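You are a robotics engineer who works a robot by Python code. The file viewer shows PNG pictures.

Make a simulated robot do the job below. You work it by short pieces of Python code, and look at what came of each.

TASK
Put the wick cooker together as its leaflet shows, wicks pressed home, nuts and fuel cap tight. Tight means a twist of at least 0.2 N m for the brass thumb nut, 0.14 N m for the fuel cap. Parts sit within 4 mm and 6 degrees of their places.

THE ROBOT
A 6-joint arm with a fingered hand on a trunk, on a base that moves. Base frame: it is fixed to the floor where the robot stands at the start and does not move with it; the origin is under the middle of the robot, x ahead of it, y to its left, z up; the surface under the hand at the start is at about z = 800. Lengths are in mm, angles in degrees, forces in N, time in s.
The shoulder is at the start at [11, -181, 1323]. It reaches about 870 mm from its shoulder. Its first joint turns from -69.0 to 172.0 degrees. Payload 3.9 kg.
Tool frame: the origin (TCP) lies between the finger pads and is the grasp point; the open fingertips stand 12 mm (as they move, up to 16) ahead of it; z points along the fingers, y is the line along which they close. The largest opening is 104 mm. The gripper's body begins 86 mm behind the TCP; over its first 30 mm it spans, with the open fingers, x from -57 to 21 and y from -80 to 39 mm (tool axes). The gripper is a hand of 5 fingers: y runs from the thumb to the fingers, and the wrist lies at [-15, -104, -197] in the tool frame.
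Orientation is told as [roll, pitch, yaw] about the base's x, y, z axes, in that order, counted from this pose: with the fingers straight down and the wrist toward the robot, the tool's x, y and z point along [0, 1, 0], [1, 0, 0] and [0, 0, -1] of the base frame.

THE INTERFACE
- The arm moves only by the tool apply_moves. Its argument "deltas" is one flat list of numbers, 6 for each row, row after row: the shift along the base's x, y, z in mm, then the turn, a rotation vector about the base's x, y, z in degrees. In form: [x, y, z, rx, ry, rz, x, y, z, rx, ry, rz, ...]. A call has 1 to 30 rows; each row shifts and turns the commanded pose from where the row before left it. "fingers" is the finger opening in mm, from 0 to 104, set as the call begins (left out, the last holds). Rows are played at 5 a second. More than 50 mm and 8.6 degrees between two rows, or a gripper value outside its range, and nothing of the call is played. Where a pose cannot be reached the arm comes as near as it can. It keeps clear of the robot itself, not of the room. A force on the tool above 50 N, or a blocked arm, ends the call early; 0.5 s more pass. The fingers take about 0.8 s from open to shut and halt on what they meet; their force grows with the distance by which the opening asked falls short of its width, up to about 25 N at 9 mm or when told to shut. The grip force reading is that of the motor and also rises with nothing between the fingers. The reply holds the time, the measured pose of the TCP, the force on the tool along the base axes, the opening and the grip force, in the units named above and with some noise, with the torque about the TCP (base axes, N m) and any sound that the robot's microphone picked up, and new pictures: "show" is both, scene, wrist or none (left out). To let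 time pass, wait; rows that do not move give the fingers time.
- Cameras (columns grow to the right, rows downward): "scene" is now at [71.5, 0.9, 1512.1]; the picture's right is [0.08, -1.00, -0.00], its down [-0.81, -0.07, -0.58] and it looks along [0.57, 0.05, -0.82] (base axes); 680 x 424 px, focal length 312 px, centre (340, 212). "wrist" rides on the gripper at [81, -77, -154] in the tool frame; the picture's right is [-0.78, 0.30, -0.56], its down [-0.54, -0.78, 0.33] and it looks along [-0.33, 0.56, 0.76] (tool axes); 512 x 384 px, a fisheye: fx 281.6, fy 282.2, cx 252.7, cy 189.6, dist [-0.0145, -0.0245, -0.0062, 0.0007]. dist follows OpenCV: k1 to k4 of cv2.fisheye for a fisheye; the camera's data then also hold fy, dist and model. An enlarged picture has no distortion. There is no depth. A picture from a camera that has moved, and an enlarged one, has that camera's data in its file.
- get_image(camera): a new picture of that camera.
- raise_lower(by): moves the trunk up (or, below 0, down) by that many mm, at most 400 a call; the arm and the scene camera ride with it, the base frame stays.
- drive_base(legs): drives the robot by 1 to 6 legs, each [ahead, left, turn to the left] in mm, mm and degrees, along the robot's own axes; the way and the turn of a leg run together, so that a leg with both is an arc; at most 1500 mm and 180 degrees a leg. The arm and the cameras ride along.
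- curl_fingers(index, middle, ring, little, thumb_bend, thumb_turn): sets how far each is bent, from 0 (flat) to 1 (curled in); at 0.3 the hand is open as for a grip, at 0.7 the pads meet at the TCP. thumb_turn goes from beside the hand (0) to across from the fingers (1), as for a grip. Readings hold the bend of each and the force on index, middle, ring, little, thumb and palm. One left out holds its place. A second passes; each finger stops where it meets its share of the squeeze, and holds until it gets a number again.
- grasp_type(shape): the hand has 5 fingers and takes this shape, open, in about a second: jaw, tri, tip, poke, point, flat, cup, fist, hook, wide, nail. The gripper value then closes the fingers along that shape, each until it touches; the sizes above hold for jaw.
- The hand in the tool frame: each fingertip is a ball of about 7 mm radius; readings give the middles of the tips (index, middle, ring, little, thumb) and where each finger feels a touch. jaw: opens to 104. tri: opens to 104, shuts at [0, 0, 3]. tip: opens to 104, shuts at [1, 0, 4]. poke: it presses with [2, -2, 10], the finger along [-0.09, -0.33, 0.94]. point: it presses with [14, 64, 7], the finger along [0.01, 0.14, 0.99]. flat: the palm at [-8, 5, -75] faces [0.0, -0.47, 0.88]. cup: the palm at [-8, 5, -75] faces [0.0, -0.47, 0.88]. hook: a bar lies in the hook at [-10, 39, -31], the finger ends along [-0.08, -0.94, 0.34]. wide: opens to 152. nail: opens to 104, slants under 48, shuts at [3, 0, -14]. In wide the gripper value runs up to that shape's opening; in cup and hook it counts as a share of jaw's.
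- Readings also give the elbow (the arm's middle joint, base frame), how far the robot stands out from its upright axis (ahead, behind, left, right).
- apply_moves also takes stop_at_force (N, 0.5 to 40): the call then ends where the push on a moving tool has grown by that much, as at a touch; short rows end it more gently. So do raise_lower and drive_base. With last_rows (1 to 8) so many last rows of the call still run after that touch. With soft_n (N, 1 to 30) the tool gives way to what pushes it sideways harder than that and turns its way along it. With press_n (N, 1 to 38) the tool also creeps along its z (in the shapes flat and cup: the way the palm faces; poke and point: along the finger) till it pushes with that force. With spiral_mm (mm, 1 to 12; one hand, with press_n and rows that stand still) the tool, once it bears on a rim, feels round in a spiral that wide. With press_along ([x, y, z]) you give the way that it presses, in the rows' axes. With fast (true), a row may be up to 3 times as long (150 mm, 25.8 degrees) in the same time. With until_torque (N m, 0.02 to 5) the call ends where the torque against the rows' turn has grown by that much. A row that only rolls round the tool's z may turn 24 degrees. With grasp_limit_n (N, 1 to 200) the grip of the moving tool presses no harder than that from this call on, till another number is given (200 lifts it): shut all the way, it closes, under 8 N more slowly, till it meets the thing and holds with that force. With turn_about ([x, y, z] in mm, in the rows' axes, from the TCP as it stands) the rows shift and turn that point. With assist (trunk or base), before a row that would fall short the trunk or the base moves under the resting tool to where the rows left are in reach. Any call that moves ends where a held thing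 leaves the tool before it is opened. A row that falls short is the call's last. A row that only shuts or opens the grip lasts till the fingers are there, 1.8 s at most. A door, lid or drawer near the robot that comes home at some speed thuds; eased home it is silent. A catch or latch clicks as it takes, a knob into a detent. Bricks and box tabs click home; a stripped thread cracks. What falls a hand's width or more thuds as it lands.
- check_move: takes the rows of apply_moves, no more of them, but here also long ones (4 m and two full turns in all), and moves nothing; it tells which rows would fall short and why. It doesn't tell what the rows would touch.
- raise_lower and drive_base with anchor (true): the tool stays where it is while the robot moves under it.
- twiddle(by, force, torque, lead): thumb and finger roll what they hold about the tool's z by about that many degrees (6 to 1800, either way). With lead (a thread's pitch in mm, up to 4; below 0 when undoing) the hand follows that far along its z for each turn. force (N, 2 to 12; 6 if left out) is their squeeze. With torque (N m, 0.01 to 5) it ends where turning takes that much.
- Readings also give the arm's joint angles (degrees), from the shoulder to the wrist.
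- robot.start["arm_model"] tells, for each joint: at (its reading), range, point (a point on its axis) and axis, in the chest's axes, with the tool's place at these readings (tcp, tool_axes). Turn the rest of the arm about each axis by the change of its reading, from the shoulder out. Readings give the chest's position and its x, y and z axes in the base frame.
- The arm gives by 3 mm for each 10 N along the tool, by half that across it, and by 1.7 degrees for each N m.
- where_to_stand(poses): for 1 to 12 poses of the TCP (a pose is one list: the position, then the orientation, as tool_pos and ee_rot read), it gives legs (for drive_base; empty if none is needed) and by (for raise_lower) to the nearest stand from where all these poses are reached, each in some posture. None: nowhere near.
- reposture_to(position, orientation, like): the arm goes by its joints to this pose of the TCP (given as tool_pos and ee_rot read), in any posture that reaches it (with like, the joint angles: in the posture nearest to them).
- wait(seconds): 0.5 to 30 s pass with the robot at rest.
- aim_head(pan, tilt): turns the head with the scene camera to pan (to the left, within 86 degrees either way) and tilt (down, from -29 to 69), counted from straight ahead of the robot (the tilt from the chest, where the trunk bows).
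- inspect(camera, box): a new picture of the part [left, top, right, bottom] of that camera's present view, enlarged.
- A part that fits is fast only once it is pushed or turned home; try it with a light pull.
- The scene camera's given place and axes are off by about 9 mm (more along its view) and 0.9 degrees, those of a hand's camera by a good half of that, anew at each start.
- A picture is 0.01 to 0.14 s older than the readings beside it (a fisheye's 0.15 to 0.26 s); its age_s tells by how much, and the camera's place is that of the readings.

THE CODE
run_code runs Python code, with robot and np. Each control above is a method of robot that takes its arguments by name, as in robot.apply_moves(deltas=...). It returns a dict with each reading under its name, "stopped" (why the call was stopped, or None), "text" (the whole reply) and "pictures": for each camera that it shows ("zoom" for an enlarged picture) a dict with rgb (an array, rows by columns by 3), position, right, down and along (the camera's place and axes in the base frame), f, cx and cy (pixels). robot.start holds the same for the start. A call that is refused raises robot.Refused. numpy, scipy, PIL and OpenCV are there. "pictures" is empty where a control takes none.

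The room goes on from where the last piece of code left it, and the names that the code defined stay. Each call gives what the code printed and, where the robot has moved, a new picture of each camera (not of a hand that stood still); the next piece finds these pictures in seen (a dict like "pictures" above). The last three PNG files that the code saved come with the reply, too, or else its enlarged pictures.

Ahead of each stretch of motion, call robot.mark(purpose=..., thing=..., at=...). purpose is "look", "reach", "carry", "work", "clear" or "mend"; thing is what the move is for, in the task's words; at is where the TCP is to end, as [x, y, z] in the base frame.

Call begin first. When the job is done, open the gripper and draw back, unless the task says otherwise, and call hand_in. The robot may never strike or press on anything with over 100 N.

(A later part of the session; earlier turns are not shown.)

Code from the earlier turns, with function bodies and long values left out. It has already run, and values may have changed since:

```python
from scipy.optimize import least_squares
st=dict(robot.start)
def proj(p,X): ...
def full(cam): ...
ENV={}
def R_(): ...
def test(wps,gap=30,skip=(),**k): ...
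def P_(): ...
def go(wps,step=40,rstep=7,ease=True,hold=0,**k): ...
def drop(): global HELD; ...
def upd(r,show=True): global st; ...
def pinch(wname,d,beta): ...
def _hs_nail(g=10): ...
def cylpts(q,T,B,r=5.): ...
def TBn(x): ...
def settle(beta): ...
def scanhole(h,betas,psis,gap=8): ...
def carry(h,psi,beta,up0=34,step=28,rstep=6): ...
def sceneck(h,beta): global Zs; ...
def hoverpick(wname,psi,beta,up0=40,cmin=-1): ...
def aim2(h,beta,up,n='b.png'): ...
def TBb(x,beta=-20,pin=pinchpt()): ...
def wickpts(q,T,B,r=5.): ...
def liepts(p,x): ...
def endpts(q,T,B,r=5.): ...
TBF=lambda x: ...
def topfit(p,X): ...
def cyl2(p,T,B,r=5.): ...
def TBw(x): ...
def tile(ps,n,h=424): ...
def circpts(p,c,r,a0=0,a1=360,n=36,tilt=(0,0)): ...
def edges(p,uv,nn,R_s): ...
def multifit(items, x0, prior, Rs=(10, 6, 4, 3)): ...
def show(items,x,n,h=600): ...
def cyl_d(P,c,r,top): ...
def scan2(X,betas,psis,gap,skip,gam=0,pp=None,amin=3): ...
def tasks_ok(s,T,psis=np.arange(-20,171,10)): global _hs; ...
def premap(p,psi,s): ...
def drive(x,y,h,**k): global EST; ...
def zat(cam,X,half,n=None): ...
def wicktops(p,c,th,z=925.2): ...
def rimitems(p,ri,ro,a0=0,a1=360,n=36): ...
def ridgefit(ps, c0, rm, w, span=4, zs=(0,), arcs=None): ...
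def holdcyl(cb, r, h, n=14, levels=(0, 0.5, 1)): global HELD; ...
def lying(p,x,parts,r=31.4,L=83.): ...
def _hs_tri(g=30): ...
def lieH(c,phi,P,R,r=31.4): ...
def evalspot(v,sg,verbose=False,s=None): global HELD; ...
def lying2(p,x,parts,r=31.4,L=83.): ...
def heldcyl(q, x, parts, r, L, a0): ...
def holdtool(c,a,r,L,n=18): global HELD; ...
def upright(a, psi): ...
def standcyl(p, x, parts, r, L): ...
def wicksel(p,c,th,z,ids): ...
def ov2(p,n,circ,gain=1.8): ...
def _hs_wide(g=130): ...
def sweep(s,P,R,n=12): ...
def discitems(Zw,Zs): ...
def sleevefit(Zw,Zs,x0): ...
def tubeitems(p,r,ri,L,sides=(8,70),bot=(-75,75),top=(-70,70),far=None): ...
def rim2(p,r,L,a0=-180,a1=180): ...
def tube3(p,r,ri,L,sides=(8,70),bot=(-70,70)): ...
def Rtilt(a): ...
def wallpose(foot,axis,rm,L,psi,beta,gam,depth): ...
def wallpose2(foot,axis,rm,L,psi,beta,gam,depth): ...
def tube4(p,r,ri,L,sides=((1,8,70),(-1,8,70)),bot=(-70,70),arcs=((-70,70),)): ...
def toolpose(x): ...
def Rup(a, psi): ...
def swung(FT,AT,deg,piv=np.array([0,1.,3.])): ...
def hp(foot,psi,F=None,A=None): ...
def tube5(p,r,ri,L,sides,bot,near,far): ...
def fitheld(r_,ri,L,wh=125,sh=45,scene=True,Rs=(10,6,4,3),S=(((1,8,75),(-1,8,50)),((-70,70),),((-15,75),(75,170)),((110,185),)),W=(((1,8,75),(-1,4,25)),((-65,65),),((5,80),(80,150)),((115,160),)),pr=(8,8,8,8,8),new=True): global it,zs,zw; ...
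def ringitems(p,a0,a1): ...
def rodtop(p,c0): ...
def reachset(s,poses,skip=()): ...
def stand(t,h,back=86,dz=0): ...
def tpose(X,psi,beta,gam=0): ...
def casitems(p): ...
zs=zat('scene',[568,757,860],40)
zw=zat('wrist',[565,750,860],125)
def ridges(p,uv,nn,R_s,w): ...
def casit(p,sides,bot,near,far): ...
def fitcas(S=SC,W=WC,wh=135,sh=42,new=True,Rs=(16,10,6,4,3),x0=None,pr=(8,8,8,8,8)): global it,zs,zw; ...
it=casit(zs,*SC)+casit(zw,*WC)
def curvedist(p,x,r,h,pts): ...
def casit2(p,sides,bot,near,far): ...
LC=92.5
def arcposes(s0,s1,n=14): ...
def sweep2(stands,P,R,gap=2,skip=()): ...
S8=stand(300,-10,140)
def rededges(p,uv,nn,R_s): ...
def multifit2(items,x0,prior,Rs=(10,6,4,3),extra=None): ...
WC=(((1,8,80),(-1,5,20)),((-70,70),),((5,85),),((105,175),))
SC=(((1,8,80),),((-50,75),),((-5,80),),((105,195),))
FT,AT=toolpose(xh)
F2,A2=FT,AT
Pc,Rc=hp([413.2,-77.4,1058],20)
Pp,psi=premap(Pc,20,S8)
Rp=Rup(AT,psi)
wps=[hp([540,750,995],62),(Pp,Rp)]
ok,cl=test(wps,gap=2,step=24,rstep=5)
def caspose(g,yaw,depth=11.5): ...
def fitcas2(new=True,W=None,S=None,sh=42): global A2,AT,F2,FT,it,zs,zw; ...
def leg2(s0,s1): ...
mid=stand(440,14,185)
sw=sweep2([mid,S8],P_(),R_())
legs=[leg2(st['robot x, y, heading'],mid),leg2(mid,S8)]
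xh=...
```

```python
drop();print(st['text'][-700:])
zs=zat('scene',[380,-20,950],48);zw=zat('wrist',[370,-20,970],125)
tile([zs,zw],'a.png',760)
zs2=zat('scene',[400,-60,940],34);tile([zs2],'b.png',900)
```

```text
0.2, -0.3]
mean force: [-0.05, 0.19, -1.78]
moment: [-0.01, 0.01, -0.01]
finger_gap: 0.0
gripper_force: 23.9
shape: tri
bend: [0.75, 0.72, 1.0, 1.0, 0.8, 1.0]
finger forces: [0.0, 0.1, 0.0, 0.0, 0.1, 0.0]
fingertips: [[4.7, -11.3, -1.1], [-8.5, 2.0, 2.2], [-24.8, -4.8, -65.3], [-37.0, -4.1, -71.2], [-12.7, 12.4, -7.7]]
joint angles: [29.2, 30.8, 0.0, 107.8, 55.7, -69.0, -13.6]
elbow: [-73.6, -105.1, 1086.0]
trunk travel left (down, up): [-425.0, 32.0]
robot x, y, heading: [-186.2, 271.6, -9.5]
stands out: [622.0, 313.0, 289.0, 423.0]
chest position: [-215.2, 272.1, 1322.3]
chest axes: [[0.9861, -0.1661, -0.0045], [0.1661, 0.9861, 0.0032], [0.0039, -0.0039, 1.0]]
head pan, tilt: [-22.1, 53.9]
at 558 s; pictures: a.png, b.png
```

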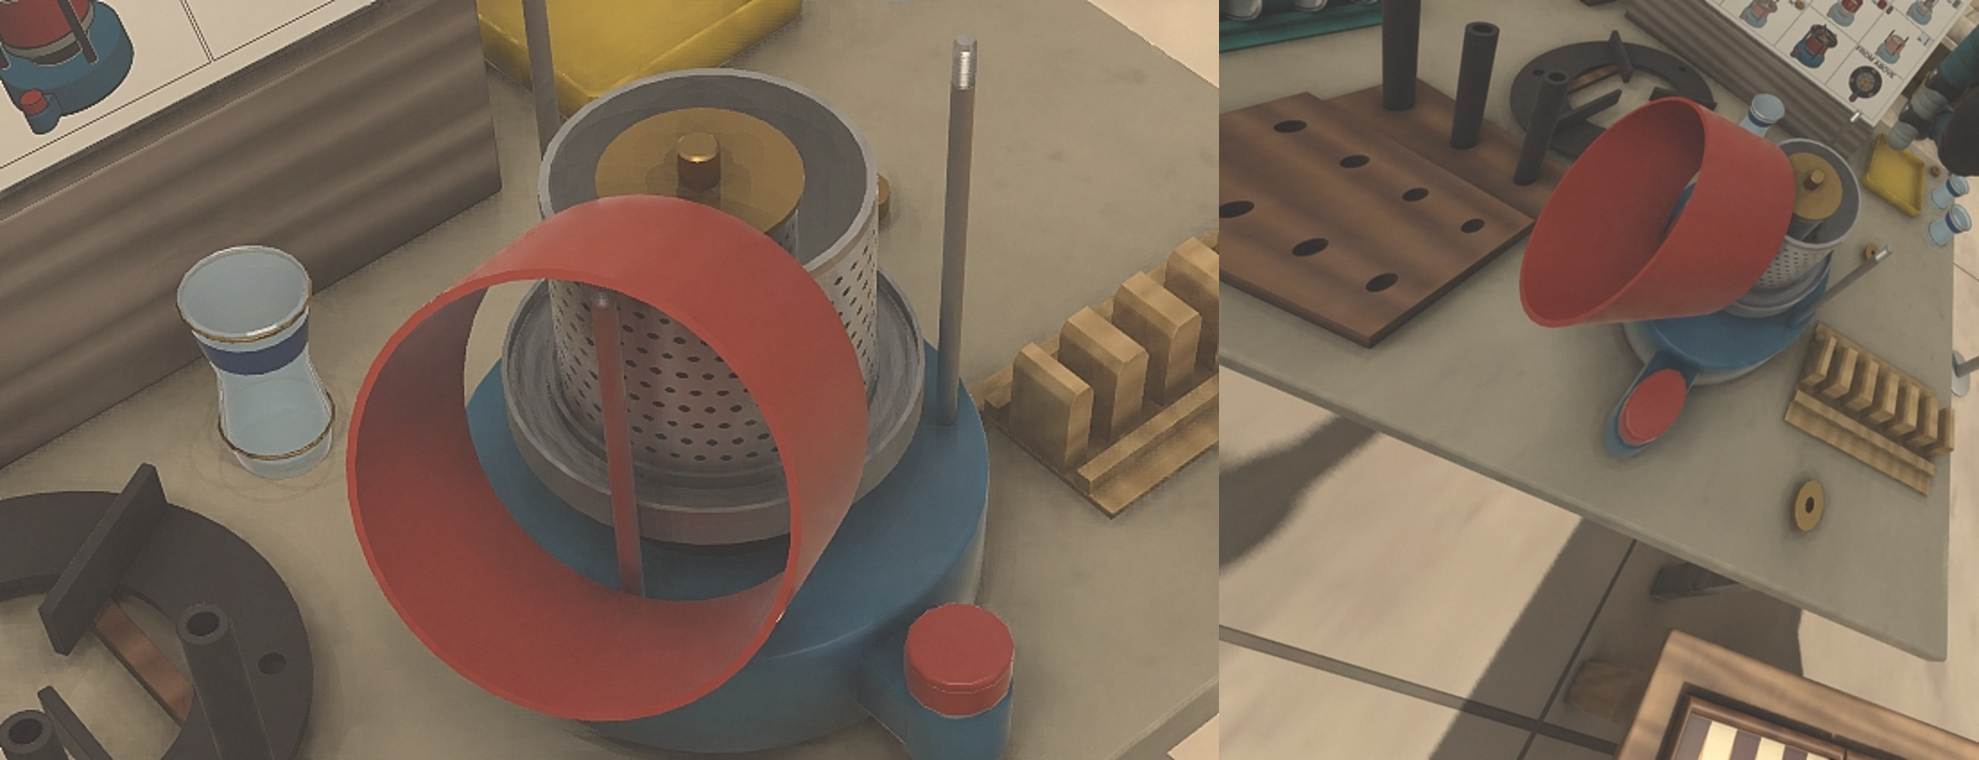

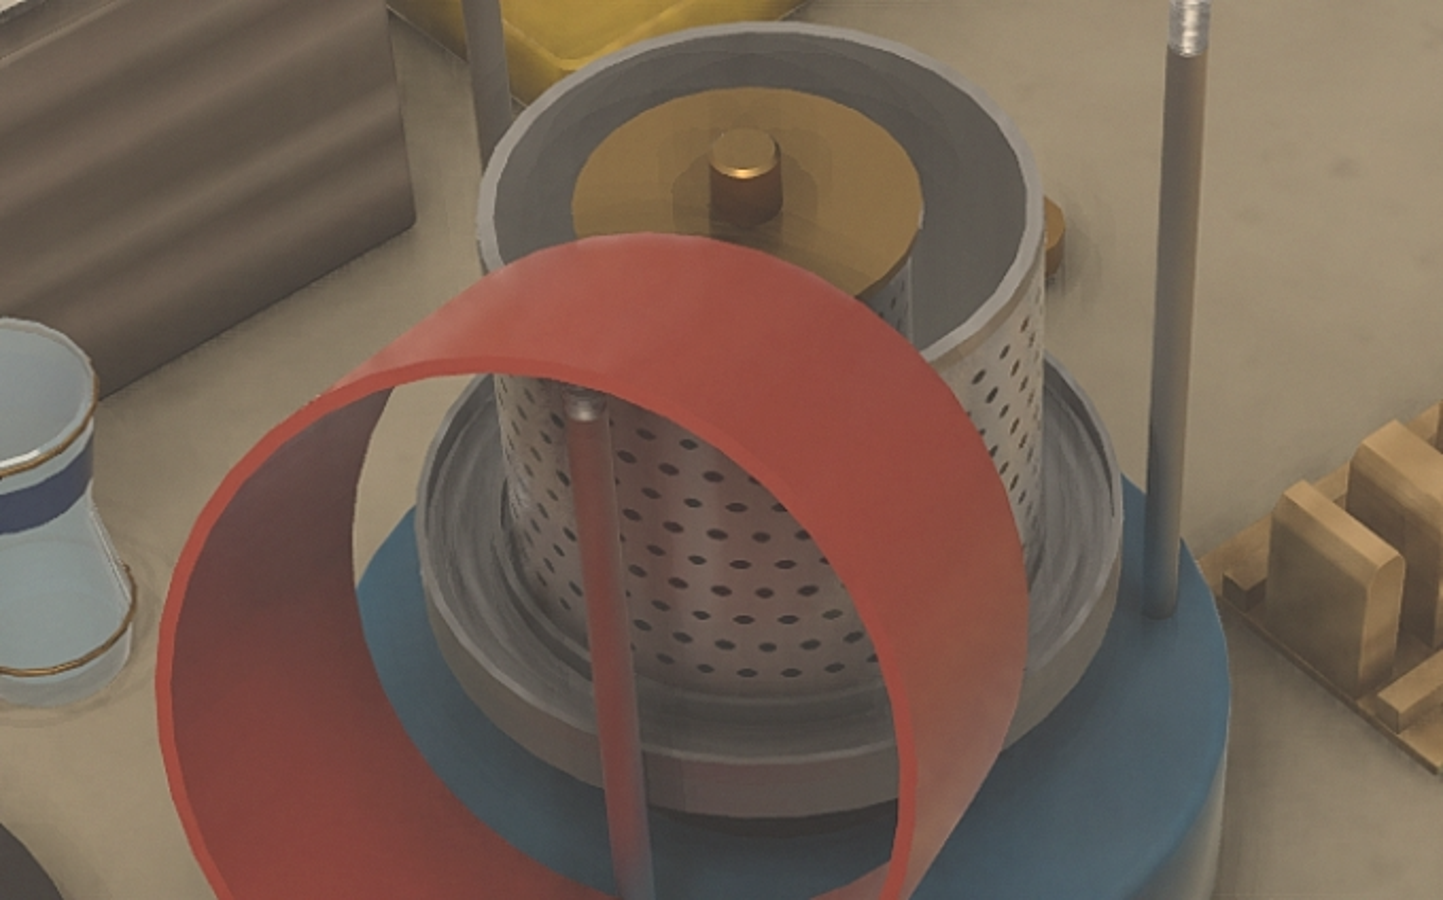

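```python
def axof(x): return np.array([np.sin(np.radians(x[3]))*np.cos(np.radians(x[4])),np.sin(np.radians(x[3]))*np.sin(np.radians(x[4])),np.cos(np.radians(x[3]))])
def freecyl(p,x,parts,r,L):
    a=axof(x);return standcyl(p,np.r_[np.array(x[:3])-a*L/2,np.degrees(a[:2]/a[2])],parts,r,L)
def cdist(p,x,r,h,pts):
    uv,_=freecyl(p,x,[('arc',h,a,a+28) for a in range(-180,180,30)],r,LC);d=np.linalg.norm(uv[None]-pts[:,None],axis=2);i=d.argmin(1);n_=len(uv)
    t=uv[(i+1)%n_]-uv[i-1];n=np.c_[t[:,1],-t[:,0]]/np.linalg.norm(t,axis=1)[:,None];return ((pts-uv[i])*n).sum(1)
k1=760/424;k2=760/512
top_s=np.array([(352,470),(385,355),(470,283),(570,273),(690,320),(770,420),(796,540),(765,645),(690,705),(600,718),(480,680),(385,580)])/k1
bot_s=np.array([(545,218),(640,195),(750,230),(830,310),(867,420)])/k1
boti_s=np.array([(463,370),(480,470),(550,560),(660,600),(760,585)])/k1
top_w=(np.array([(1523,280),(1545,200),(1600,130),(1680,99),(1703,140),(1680,210),(1620,290),(1550,324)])-[1219,0])/k2
bot_w=(np.array([(1790,160),(1792,210),(1770,265),(1730,303)])-[1219,0])/k2
f=lambda x:np.r_[cdist(zs,x,68.75,LC,top_s),cdist(zs,x,70.1,0,bot_s),cdist(zs,x,67.4,0,boti_s),cdist(zw,x,68.75,LC,top_w),cdist(zw,x,70.1,0,bot_w)]
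best=min((least_squares(f,[350,0,980,t,a],loss='soft_l1') for t in (45,60) for a in (130,160)),key=lambda s:s.cost);xk=best.x
print(xk.round(1),np.abs(best.fun).round(1))
al=[(p,(lambda p:lambda x:freecyl(p,x,[('arc',h,a,a+84) for a in (0,90,180,270) for h in (0,LC)],68.75,LC))(p)) for p in (zs,zw)]
show(al,xk,'a.png',700)
ak=axof(xk);print('axis',ak,'top c',xk[:3]+ak*LC/2,'bot c',xk[:3]-ak*LC/2)
up=np.array([0,0,1.])-ak*ak[2];up/=np.linalg.norm(up)
for h in (LC/2,-LC/2): print('hi',(xk[:3]+ak*h+up*68.75).round(1),'lo',(xk[:3]+ak*h-up*68.75).round(1))
for z in (1025,1000,950,900,860):
    v=np.r_[ENV['rodL'][0],z]-xk[:3];print(z,'along',round(v@ak,1),'r',np.linalg.norm(v-ak*(v@ak)).round(1))
```

```text
[344.6  -4.6 957.3  62.3 134.7] [ 0.9  1.5  3.3  0.8  0.8  3.8  2.6  2.5  3.2  0.8  0.7  1.2  1.6  0.9  1.5  2.1  0.3  0.7  0.1  0.9  0.9  0.3  0.2  0.6  1.   4.8  0.8  3.2  9.1 12.3  1.
  2.8  5.6  5.6]
axis [-0.6  0.6  0.5] top c [315.8  24.5 978.8] bot c [373.4 -33.7 935.8]
hi [ 338.3    1.8 1039.6] lo [293.4  47.2 917.9]
hi [395.9 -56.5 996.6] lo [351.  -11.  874.9]
1025 along 19.2 r 66.6
1000 along 7.6 r 44.6
950 along -15.7 r 4.7
900 along -38.9 r 44.5
860 along -57.5 r 79.8
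at 558 s; pictures: a.png
```

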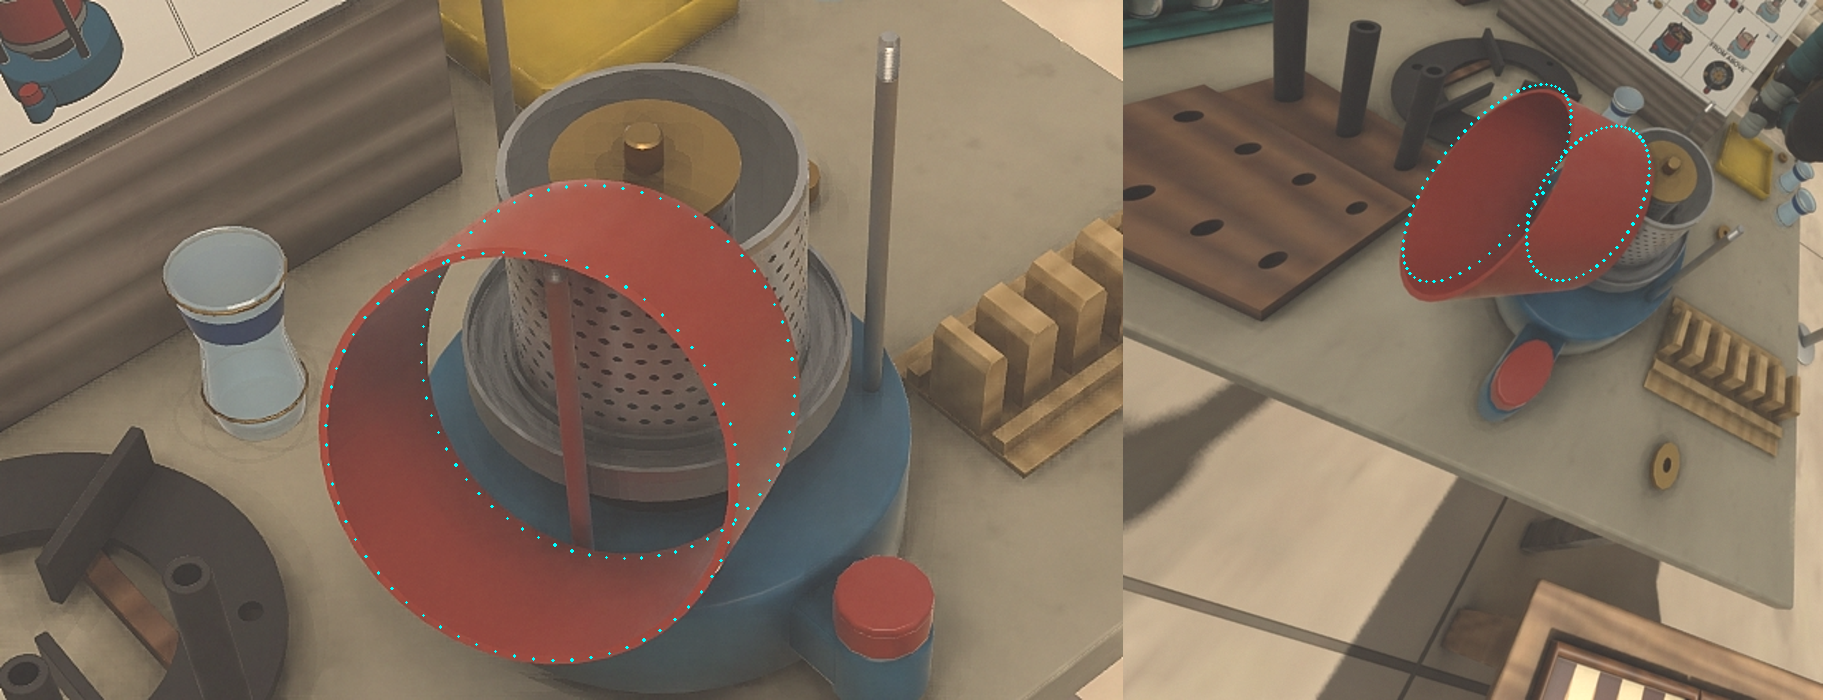

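```python
fs_=lambda x:np.r_[cdist(zs,x,68.75,LC,top_s),cdist(zs,x,70.1,0,bot_s),cdist(zs,x,67.4,0,boti_s)]
s_=least_squares(fs_,xk,loss='soft_l1');print('scene only',s_.x.round(1),np.abs(s_.fun).round(1));xks=s_.x
zw2=zat('wrist',[360,-20,960],85)
al=[(p,(lambda p:lambda x:freecyl(p,x,[('arc',h,a,a+84) for a in (0,90,180,270) for h in (0,LC)],68.75,LC))(p)) for p in (zs,zw2)]
for p in (zs,zw2):
    al.append((p,(lambda p:lambda x:circpts(p,[411.5,-78.4,986.4],53.6))(p)))
    al.append((p,(lambda p:lambda x:(proj(p,np.array([[*ENV[k][0],z] for k in('rodB','rodL','rodR') for z in (856,900,950,1000,1025)])),0))(p)))
show(al,xks,'a.png',760)
```

```text
scene only [344.3  -4.  958.   62.3 134.1] [0.5 0.1 2.1 0.5 0.1 2.  0.7 3.8 3.8 0.8 1.3 2.2 1.3 0.6 1.6 2.  0.4 0.5 0.2 1.  1.  0.1]
at 558 s; pictures: a.png
```

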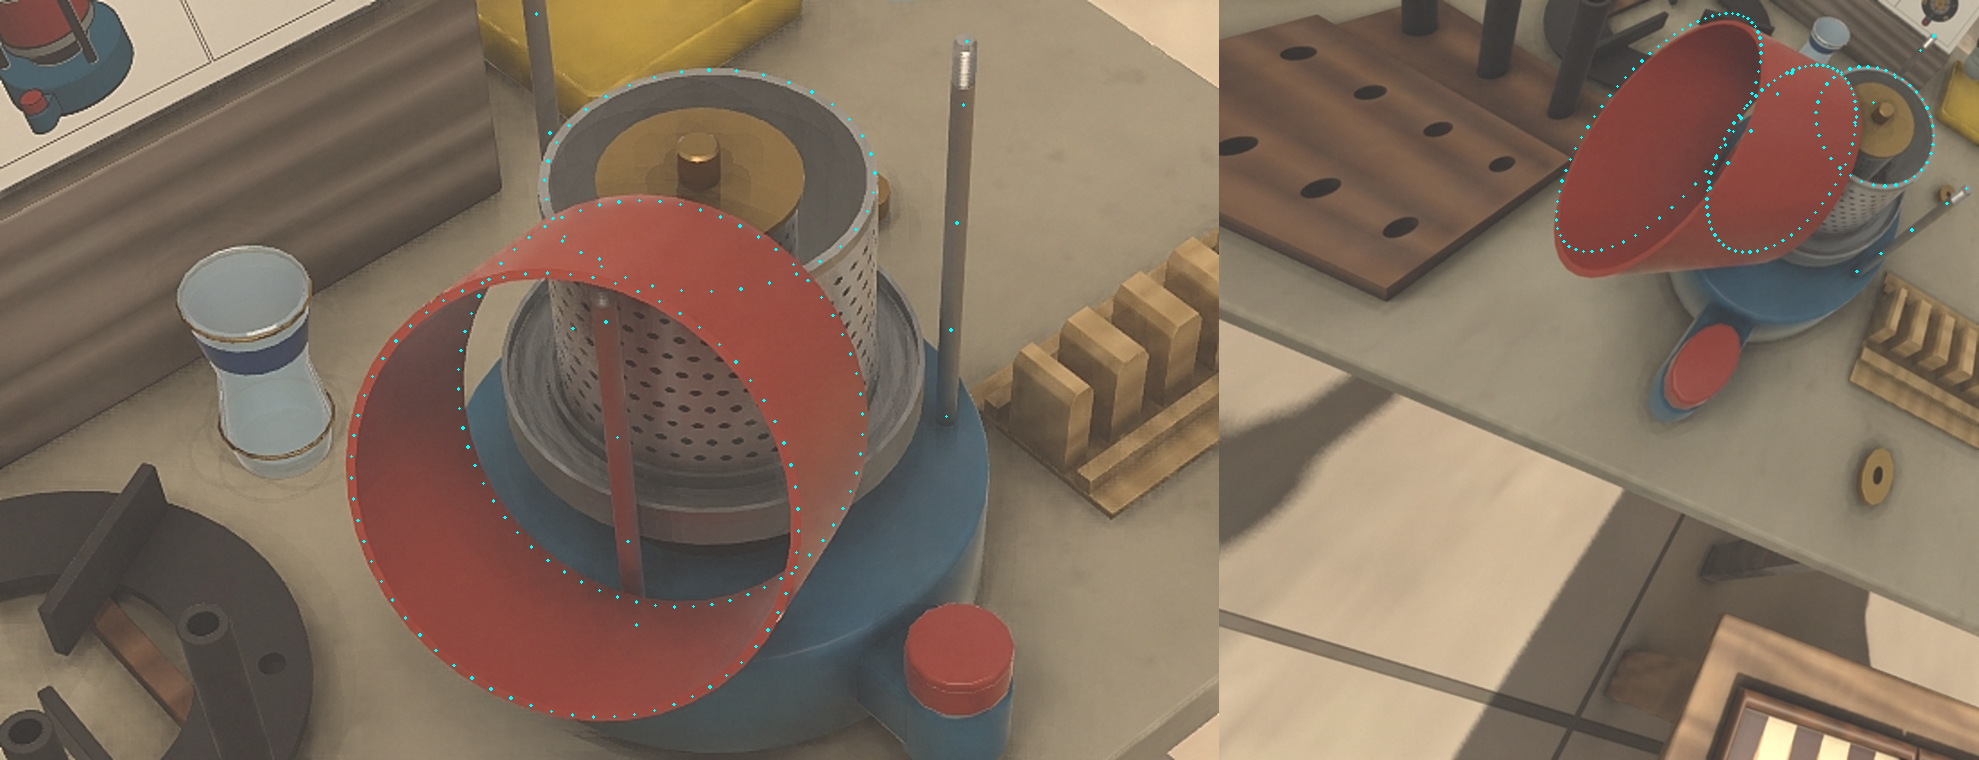

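```python
def ring3(x,r,h,n=720):
    a=axof(x);u=np.array([0,0,1.])-a*a[2];u/=np.linalg.norm(u);v=np.cross(a,u);t=np.linspace(0,2*np.pi,n,endpoint=False)
    return np.array(x[:3])+a*(h-LC/2)+r*(np.outer(np.cos(t),u)+np.outer(np.sin(t),v))
def cdist(p,x,r,h,pts):
    uv=proj(p,ring3(x,r,h));i=np.linalg.norm(uv[None]-pts[:,None],axis=2).argmin(1);t=uv[(i+1)%720]-uv[i-1];n=np.c_[t[:,1],-t[:,0]]/np.linalg.norm(t,axis=1)[:,None];return ((pts-uv[i])*n).sum(1)
s_=least_squares(fs_,xk,loss='soft_l1',diff_step=1e-3);print('scene only',s_.x.round(1),np.abs(s_.fun).round(1));xks=s_.x
s_=least_squares(f,xks,loss='soft_l1',diff_step=1e-3);print('both',s_.x.round(1),np.abs(s_.fun).round(1));xk=s_.x
al=[(p,(lambda p:lambda x:(proj(p,np.r_[ring3(x,68.75,0,60),ring3(x,68.75,LC,60)]),0))(p)) for p in (zs,zw2)]
show(al,xk,'a.png',760)
```

```text
scene only [344.3  -4.  958.1  62.3 134.1] [0.5 0.1 2.1 0.5 0.1 2.  0.7 3.8 3.8 0.8 1.3 2.2 1.3 0.6 1.6 2.  0.4 0.5 0.2 1.1 1.  0.1]
both [344.6  -4.6 957.3  62.3 134.7] [ 0.9  1.5  3.3  0.7  0.8  3.7  2.5  2.5  3.3  0.8  0.7  1.2  1.6  0.9  1.5  2.1  0.3  0.7  0.1  0.9  1.   0.3  0.2  0.6  1.   4.8  0.8  3.2  9.2 12.4  1.
  2.8  5.6  5.6]
at 558 s; pictures: a.png
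```

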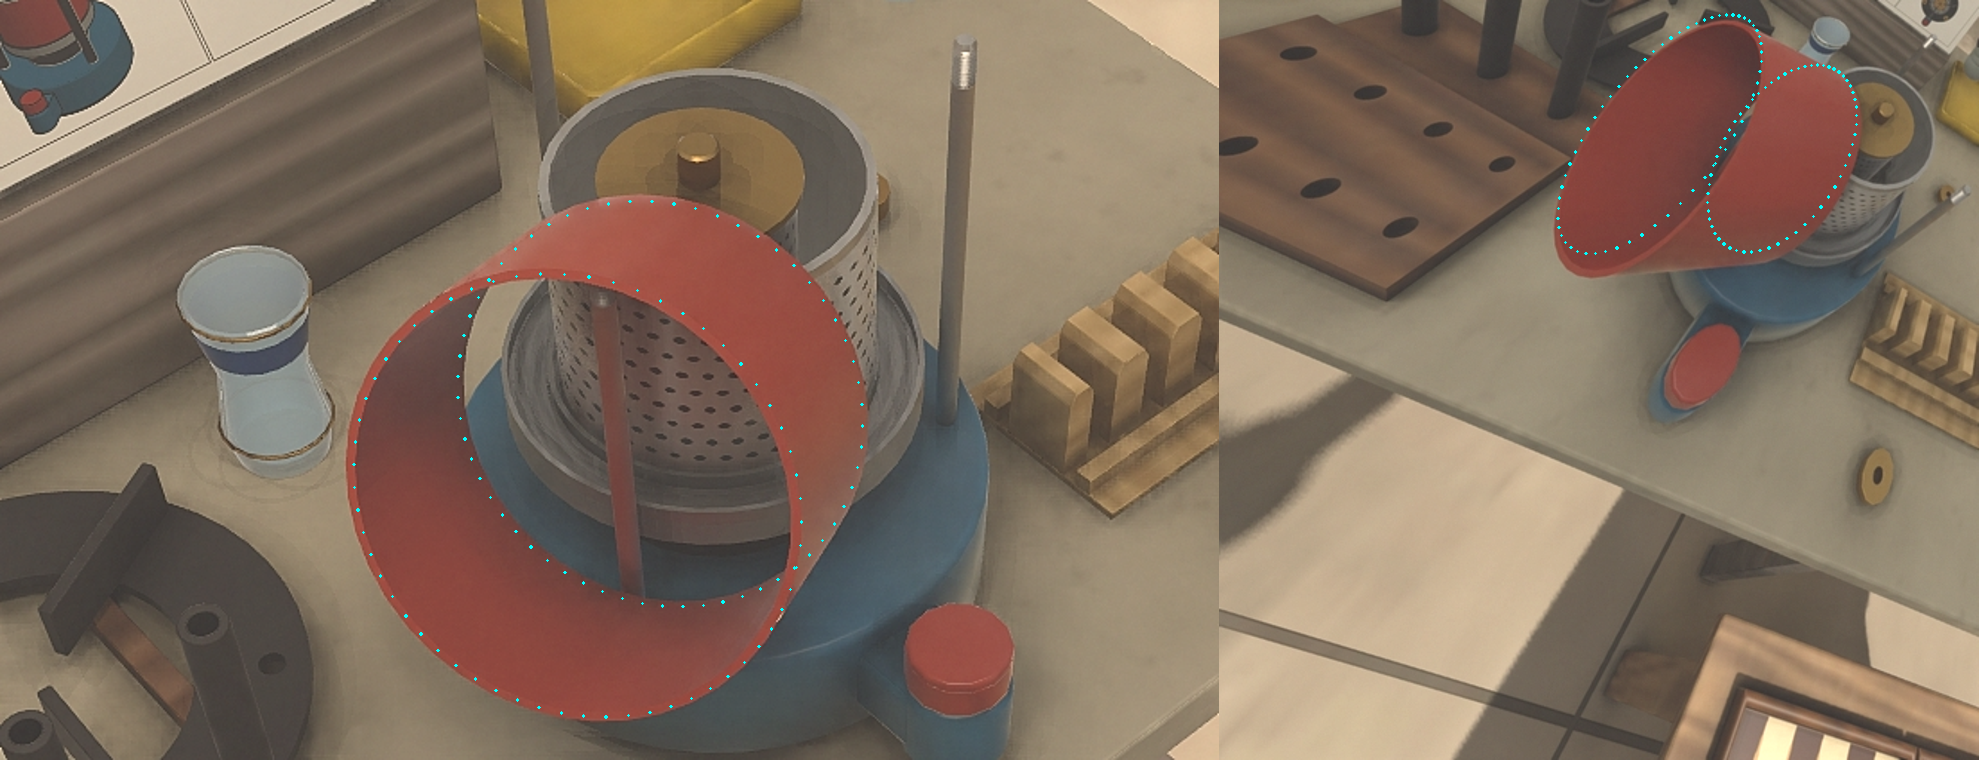

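```python
k3=760/512
top_w2=(np.array([(1557,235),(1575,170),(1630,85),(1690,32),(1735,22),(1761,50),(1750,105),(1715,175),(1665,235),(1600,274),(1570,268)])-[1219,0])/k3
f1=lambda x:np.r_[cdist(zs,x,x[5],LC/2,top_s),cdist(zw2,x,x[5],LC/2,top_w2)]
for t,a in ((45,130),(60,130),(60,160),(75,130),(50,100)):
    s_=least_squares(f1,[316,24,979,t,a,68.75],diff_step=1e-3);print(s_.x.round(1),round(s_.cost,1))
print(np.abs(s_.fun).round(1))
xt=s_.x
al=[(p,(lambda p:lambda x:(proj(p,np.r_[ring3(x,x[5],LC/2,60),ring3(x,x[5],-LC/2,60)]),0))(p)) for p in (zs,zw2)]
show(al,xt,'a.png',760)
```

```text
[317.7  22.8 974.2  64.1 132.1  71.2] 171.2
[317.7  22.8 974.2  64.1 132.1  71.2] 171.2
[317.7  22.8 974.2  64.1 132.1  71.2] 171.2
[317.7  22.8 974.2  64.1 132.1  71.2] 171.2
[317.7  22.8 974.2  64.1 132.1  71.2] 171.2
[1.4 1.  2.5 0.4 1.  5.4 7.  4.1 2.9 3.3 1.7 0.5 2.4 0.1 0.6 1.  3.2 2.1 0.5 3.4 6.8 9.1 7.2]
at 558 s; pictures: a.png
```

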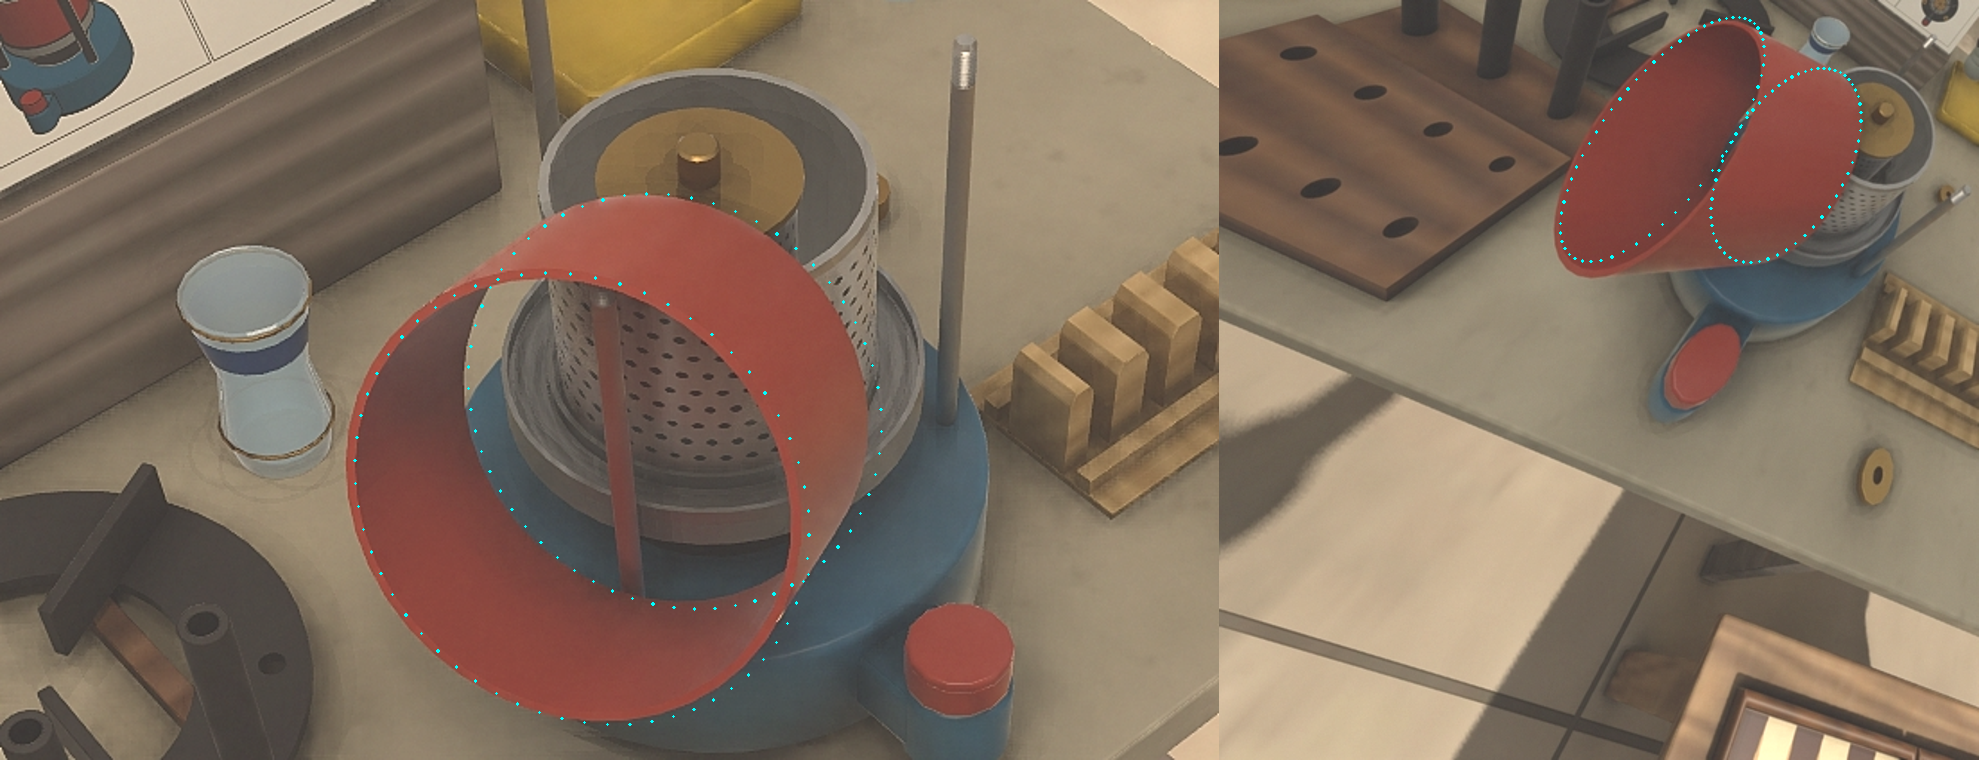

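```python
zs3=zat('scene',[335,5,965],36);w3=full('wrist');zw3=zat('wrist',[335,0,975],75)
tile([zs3,zw3],'a.png',800)
import cv2
el=cv2.fitEllipse(top_s.astype(np.float32));print(el)
f1=lambda x:cdist(zs,x,68.75,LC/2,top_s)
for t,a in ((45,130),(60,130),(60,160),(75,130),(50,100),(20,200),(40,190),(70,180)):
    s_=least_squares(f1,[316,24,979,t,a],diff_step=1e-3);print(s_.x.round(1),round(s_.cost,1))
```

```text
((321.2322998046875, 276.27655029296875), (229.27894592285156, 268.08203125), 136.97845458984375)
[307.8  28.9 988.6  63.9 130.1] 4.0
[307.8  28.9 988.7  63.9 130.1] 4.0
[307.8  28.9 988.6  63.9 130.1] 4.0
[307.8  28.9 988.6  63.9 130.1] 4.0
[307.8  28.9 988.6  63.9 130.1] 4.0
[308.3  23.7 990.9  32.9 204. ] 4.0
[308.3  23.7 990.9  32.9 204. ] 4.0
[308.3  23.7 990.9  32.9 204. ] 4.0
at 558 s; pictures: none, as the robot has not moved
```

View /workdir/runs/start0/a.png

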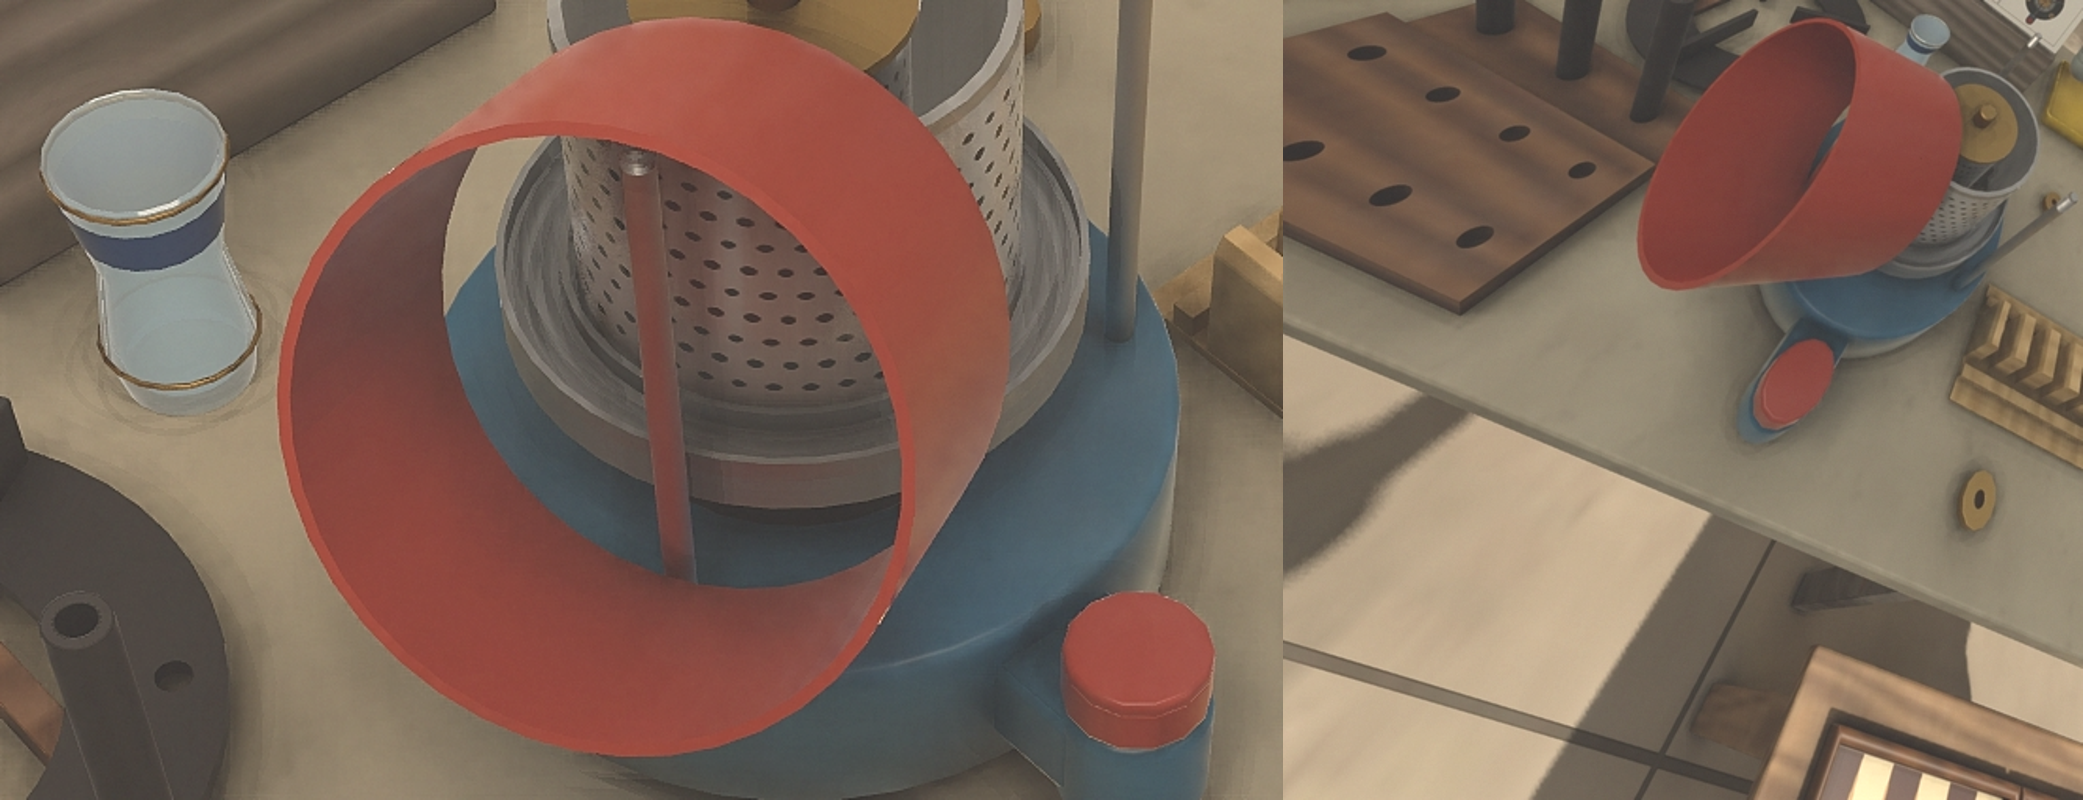

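```python
def arcpts(p,x,r,h,a0,a1,n=24):
    # angle 0 = highest point of the ring, positive toward a x up
    a=axof(x);u=np.array([0,0,1.])-a*a[2];u/=np.linalg.norm(u);v=np.cross(a,u);t=np.radians(np.linspace(a0,a1,n));c=np.array(x[:3])+a*h
    uv=proj(p,c+r*(np.outer(np.cos(t),u)+np.outer(np.sin(t),v)));tg=proj(p,c+r*(np.outer(np.cos(t+.01),u)+np.outer(np.sin(t+.01),v)))-uv;nn=np.c_[tg[:,1],-tg[:,0]];return uv,nn/np.linalg.norm(nn,axis=1)[:,None]
its=[(zs3,lambda x:arcpts(zs3,x,70.1,x[5]/2,95,290),0),(zs3,lambda x:arcpts(zs3,x,67.4,x[5]/2,-25,80),0),(zs3,lambda x:arcpts(zs3,x,70.1,-x[5]/2,-40,70),0),(zs3,lambda x:arcpts(zs3,x,67.4,-x[5]/2,150,275),0)]
res=[]
for x0 in (xk,np.r_[338,0,968,63,131],np.r_[340,-2,962,60,128]):
    x,e=multifit2(its,np.r_[x0,92.5],[15,15,15,10,10,5],(16,10,6,4,3));res.append((e,x));print(x.round(1),e)
x=min(res,key=lambda t:t[0])[1]
show([i[:2] for i in its]+[(zw3,lambda x:(np.r_[arcpts(zw3,x,68.75,x[5]/2,0,360,60)[0],arcpts(zw3,x,68.75,-x[5]/2,0,360,60)[0]],0))],x,'b.png',760)
```

```text
[336.1   0.9 968.3  64.3 129.4  84.7] 1.2087548809176822
[336.    1.  968.5  64.4 129.4  84.5] 1.3153202602065877
[335.9   1.  968.5  64.3 129.3  84.4] 1.2319210364036477
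at 558 s; pictures: b.png
```

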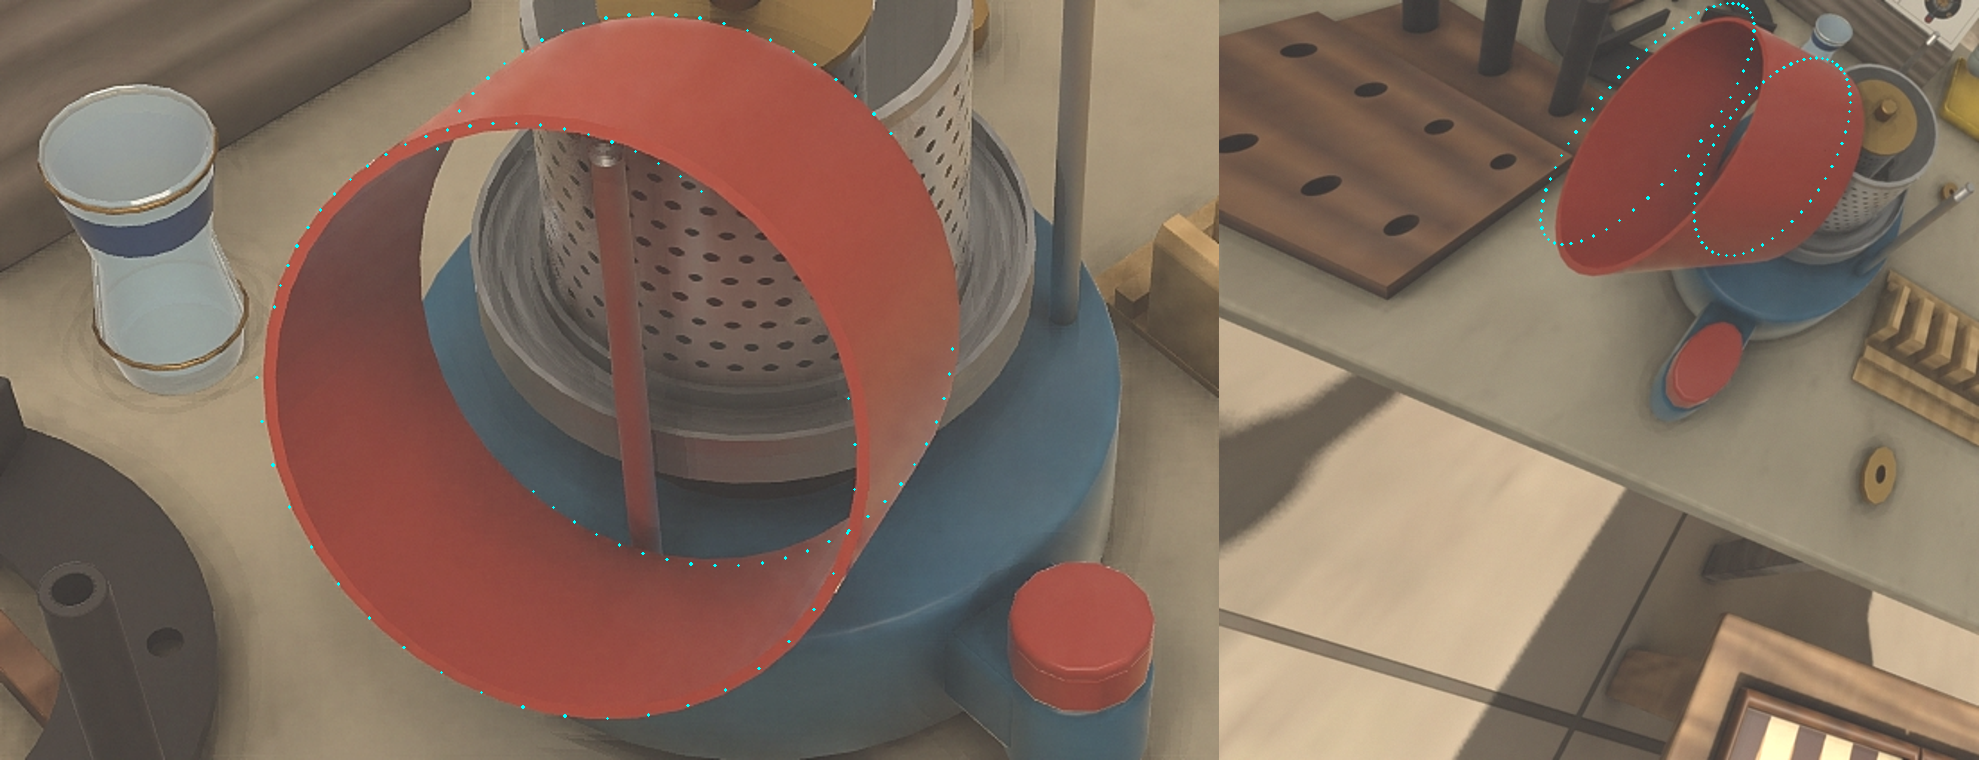

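View /workdir/runs/start0/b.png

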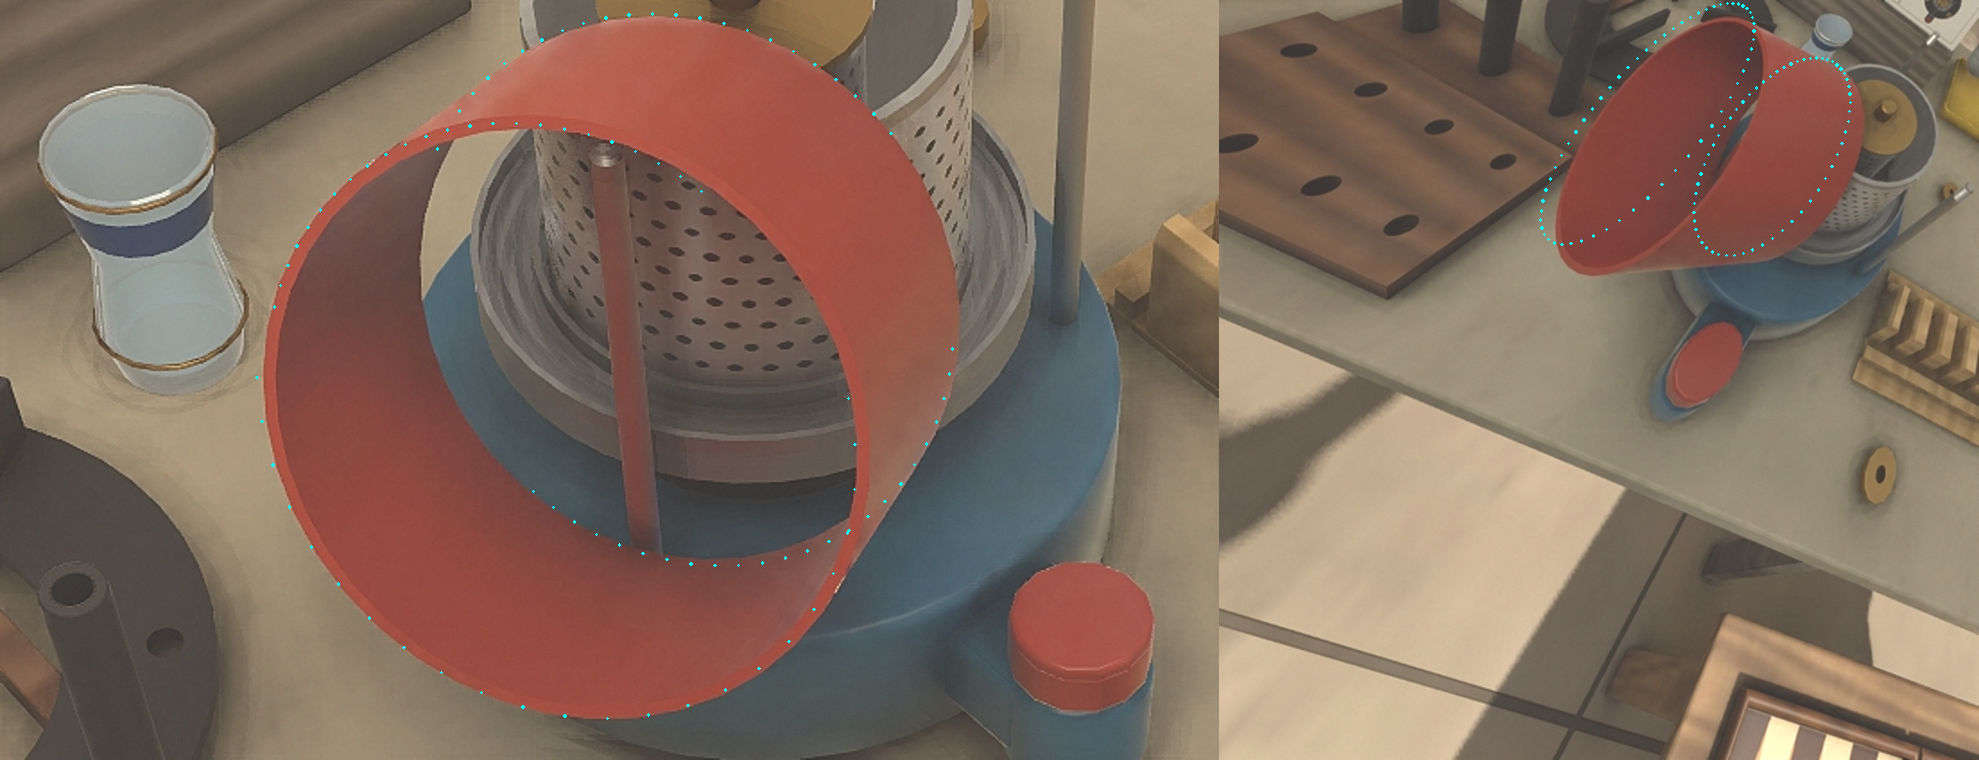

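```python
def ring4(x,dr,sg,n=720):
    a=axof(x);u=np.array([0,0,1.])-a*a[2];u/=np.linalg.norm(u);v=np.cross(a,u);t=np.linspace(0,2*np.pi,n,endpoint=False)
    r=x[6]+dr+sg*x[9]+x[7]*np.cos(2*t)+x[8]*np.sin(2*t)
    return np.array(x[:3])+a*sg*x[5]/2+r[:,None]*(np.outer(np.cos(t),u)+np.outer(np.sin(t),v))
def cd4(p,x,dr,sg,pts):
    uv=proj(p,ring4(x,dr,sg));i=np.linalg.norm(uv[None]-pts[:,None],axis=2).argmin(1);t=uv[(i+1)%720]-uv[i-1];n=np.c_[t[:,1],-t[:,0]]/np.linalg.norm(t,axis=1)[:,None];return ((pts-uv[i])*n).sum(1)
bot_w2=(np.array([(1845,78),(1859,115),(1850,165),(1820,215),(1785,248)])-[1219,0])/k3
for name,pr in (('round',[.01,.01,.01,.01,.01]),('size',[10,5,.01,.01,.01]),('oval',[10,5,10,10,.01]),('taper',[10,5,.01,.01,10]),('all',[10,5,10,10,10])):
    g=lambda x:np.r_[cd4(zs,x,-1.35,1,top_s),cd4(zs,x,0,-1,bot_s),cd4(zs,x,-2.7,-1,boti_s),cd4(zw2,x,-1.35,1,top_w2),cd4(zw2,x,0,-1,bot_w2),(x[5:]-[92.5,70.1,0,0,0])/np.array(pr)]
    s_=least_squares(g,np.r_[xk,92.5,70.1,0,0,0],x_scale=1.);print(name,s_.x.round(1),round(s_.cost,1))
    if name=='all': xa=s_.x
show([(p,(lambda p:lambda x:(proj(p,np.r_[ring4(x,-1.35,1,60),ring4(x,-1.35,-1,60)]),0))(p)) for p in (zs3,zw3)],xa,'b.png',760)
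```

```text
round [344.7  -5.8 955.7  62.6 135.5  92.5  70.1  -0.    0.    0. ] 264.9
size [345.3  -5.8 954.6  63.5 134.4  90.3  71.5  -0.    0.    0. ] 223.7
oval [347.3  -6.8 952.7  62.2 135.6  94.9  70.9  -0.4   1.9   0. ] 170.6
taper [345.4  -5.7 954.6  63.9 134.2  89.4  71.5  -0.    0.    0.7] 206.7
all [347.1  -6.7 952.8  62.5 135.4  94.1  71.   -0.3   1.8   0.3] 168.6
at 558 s; pictures: b.png
```

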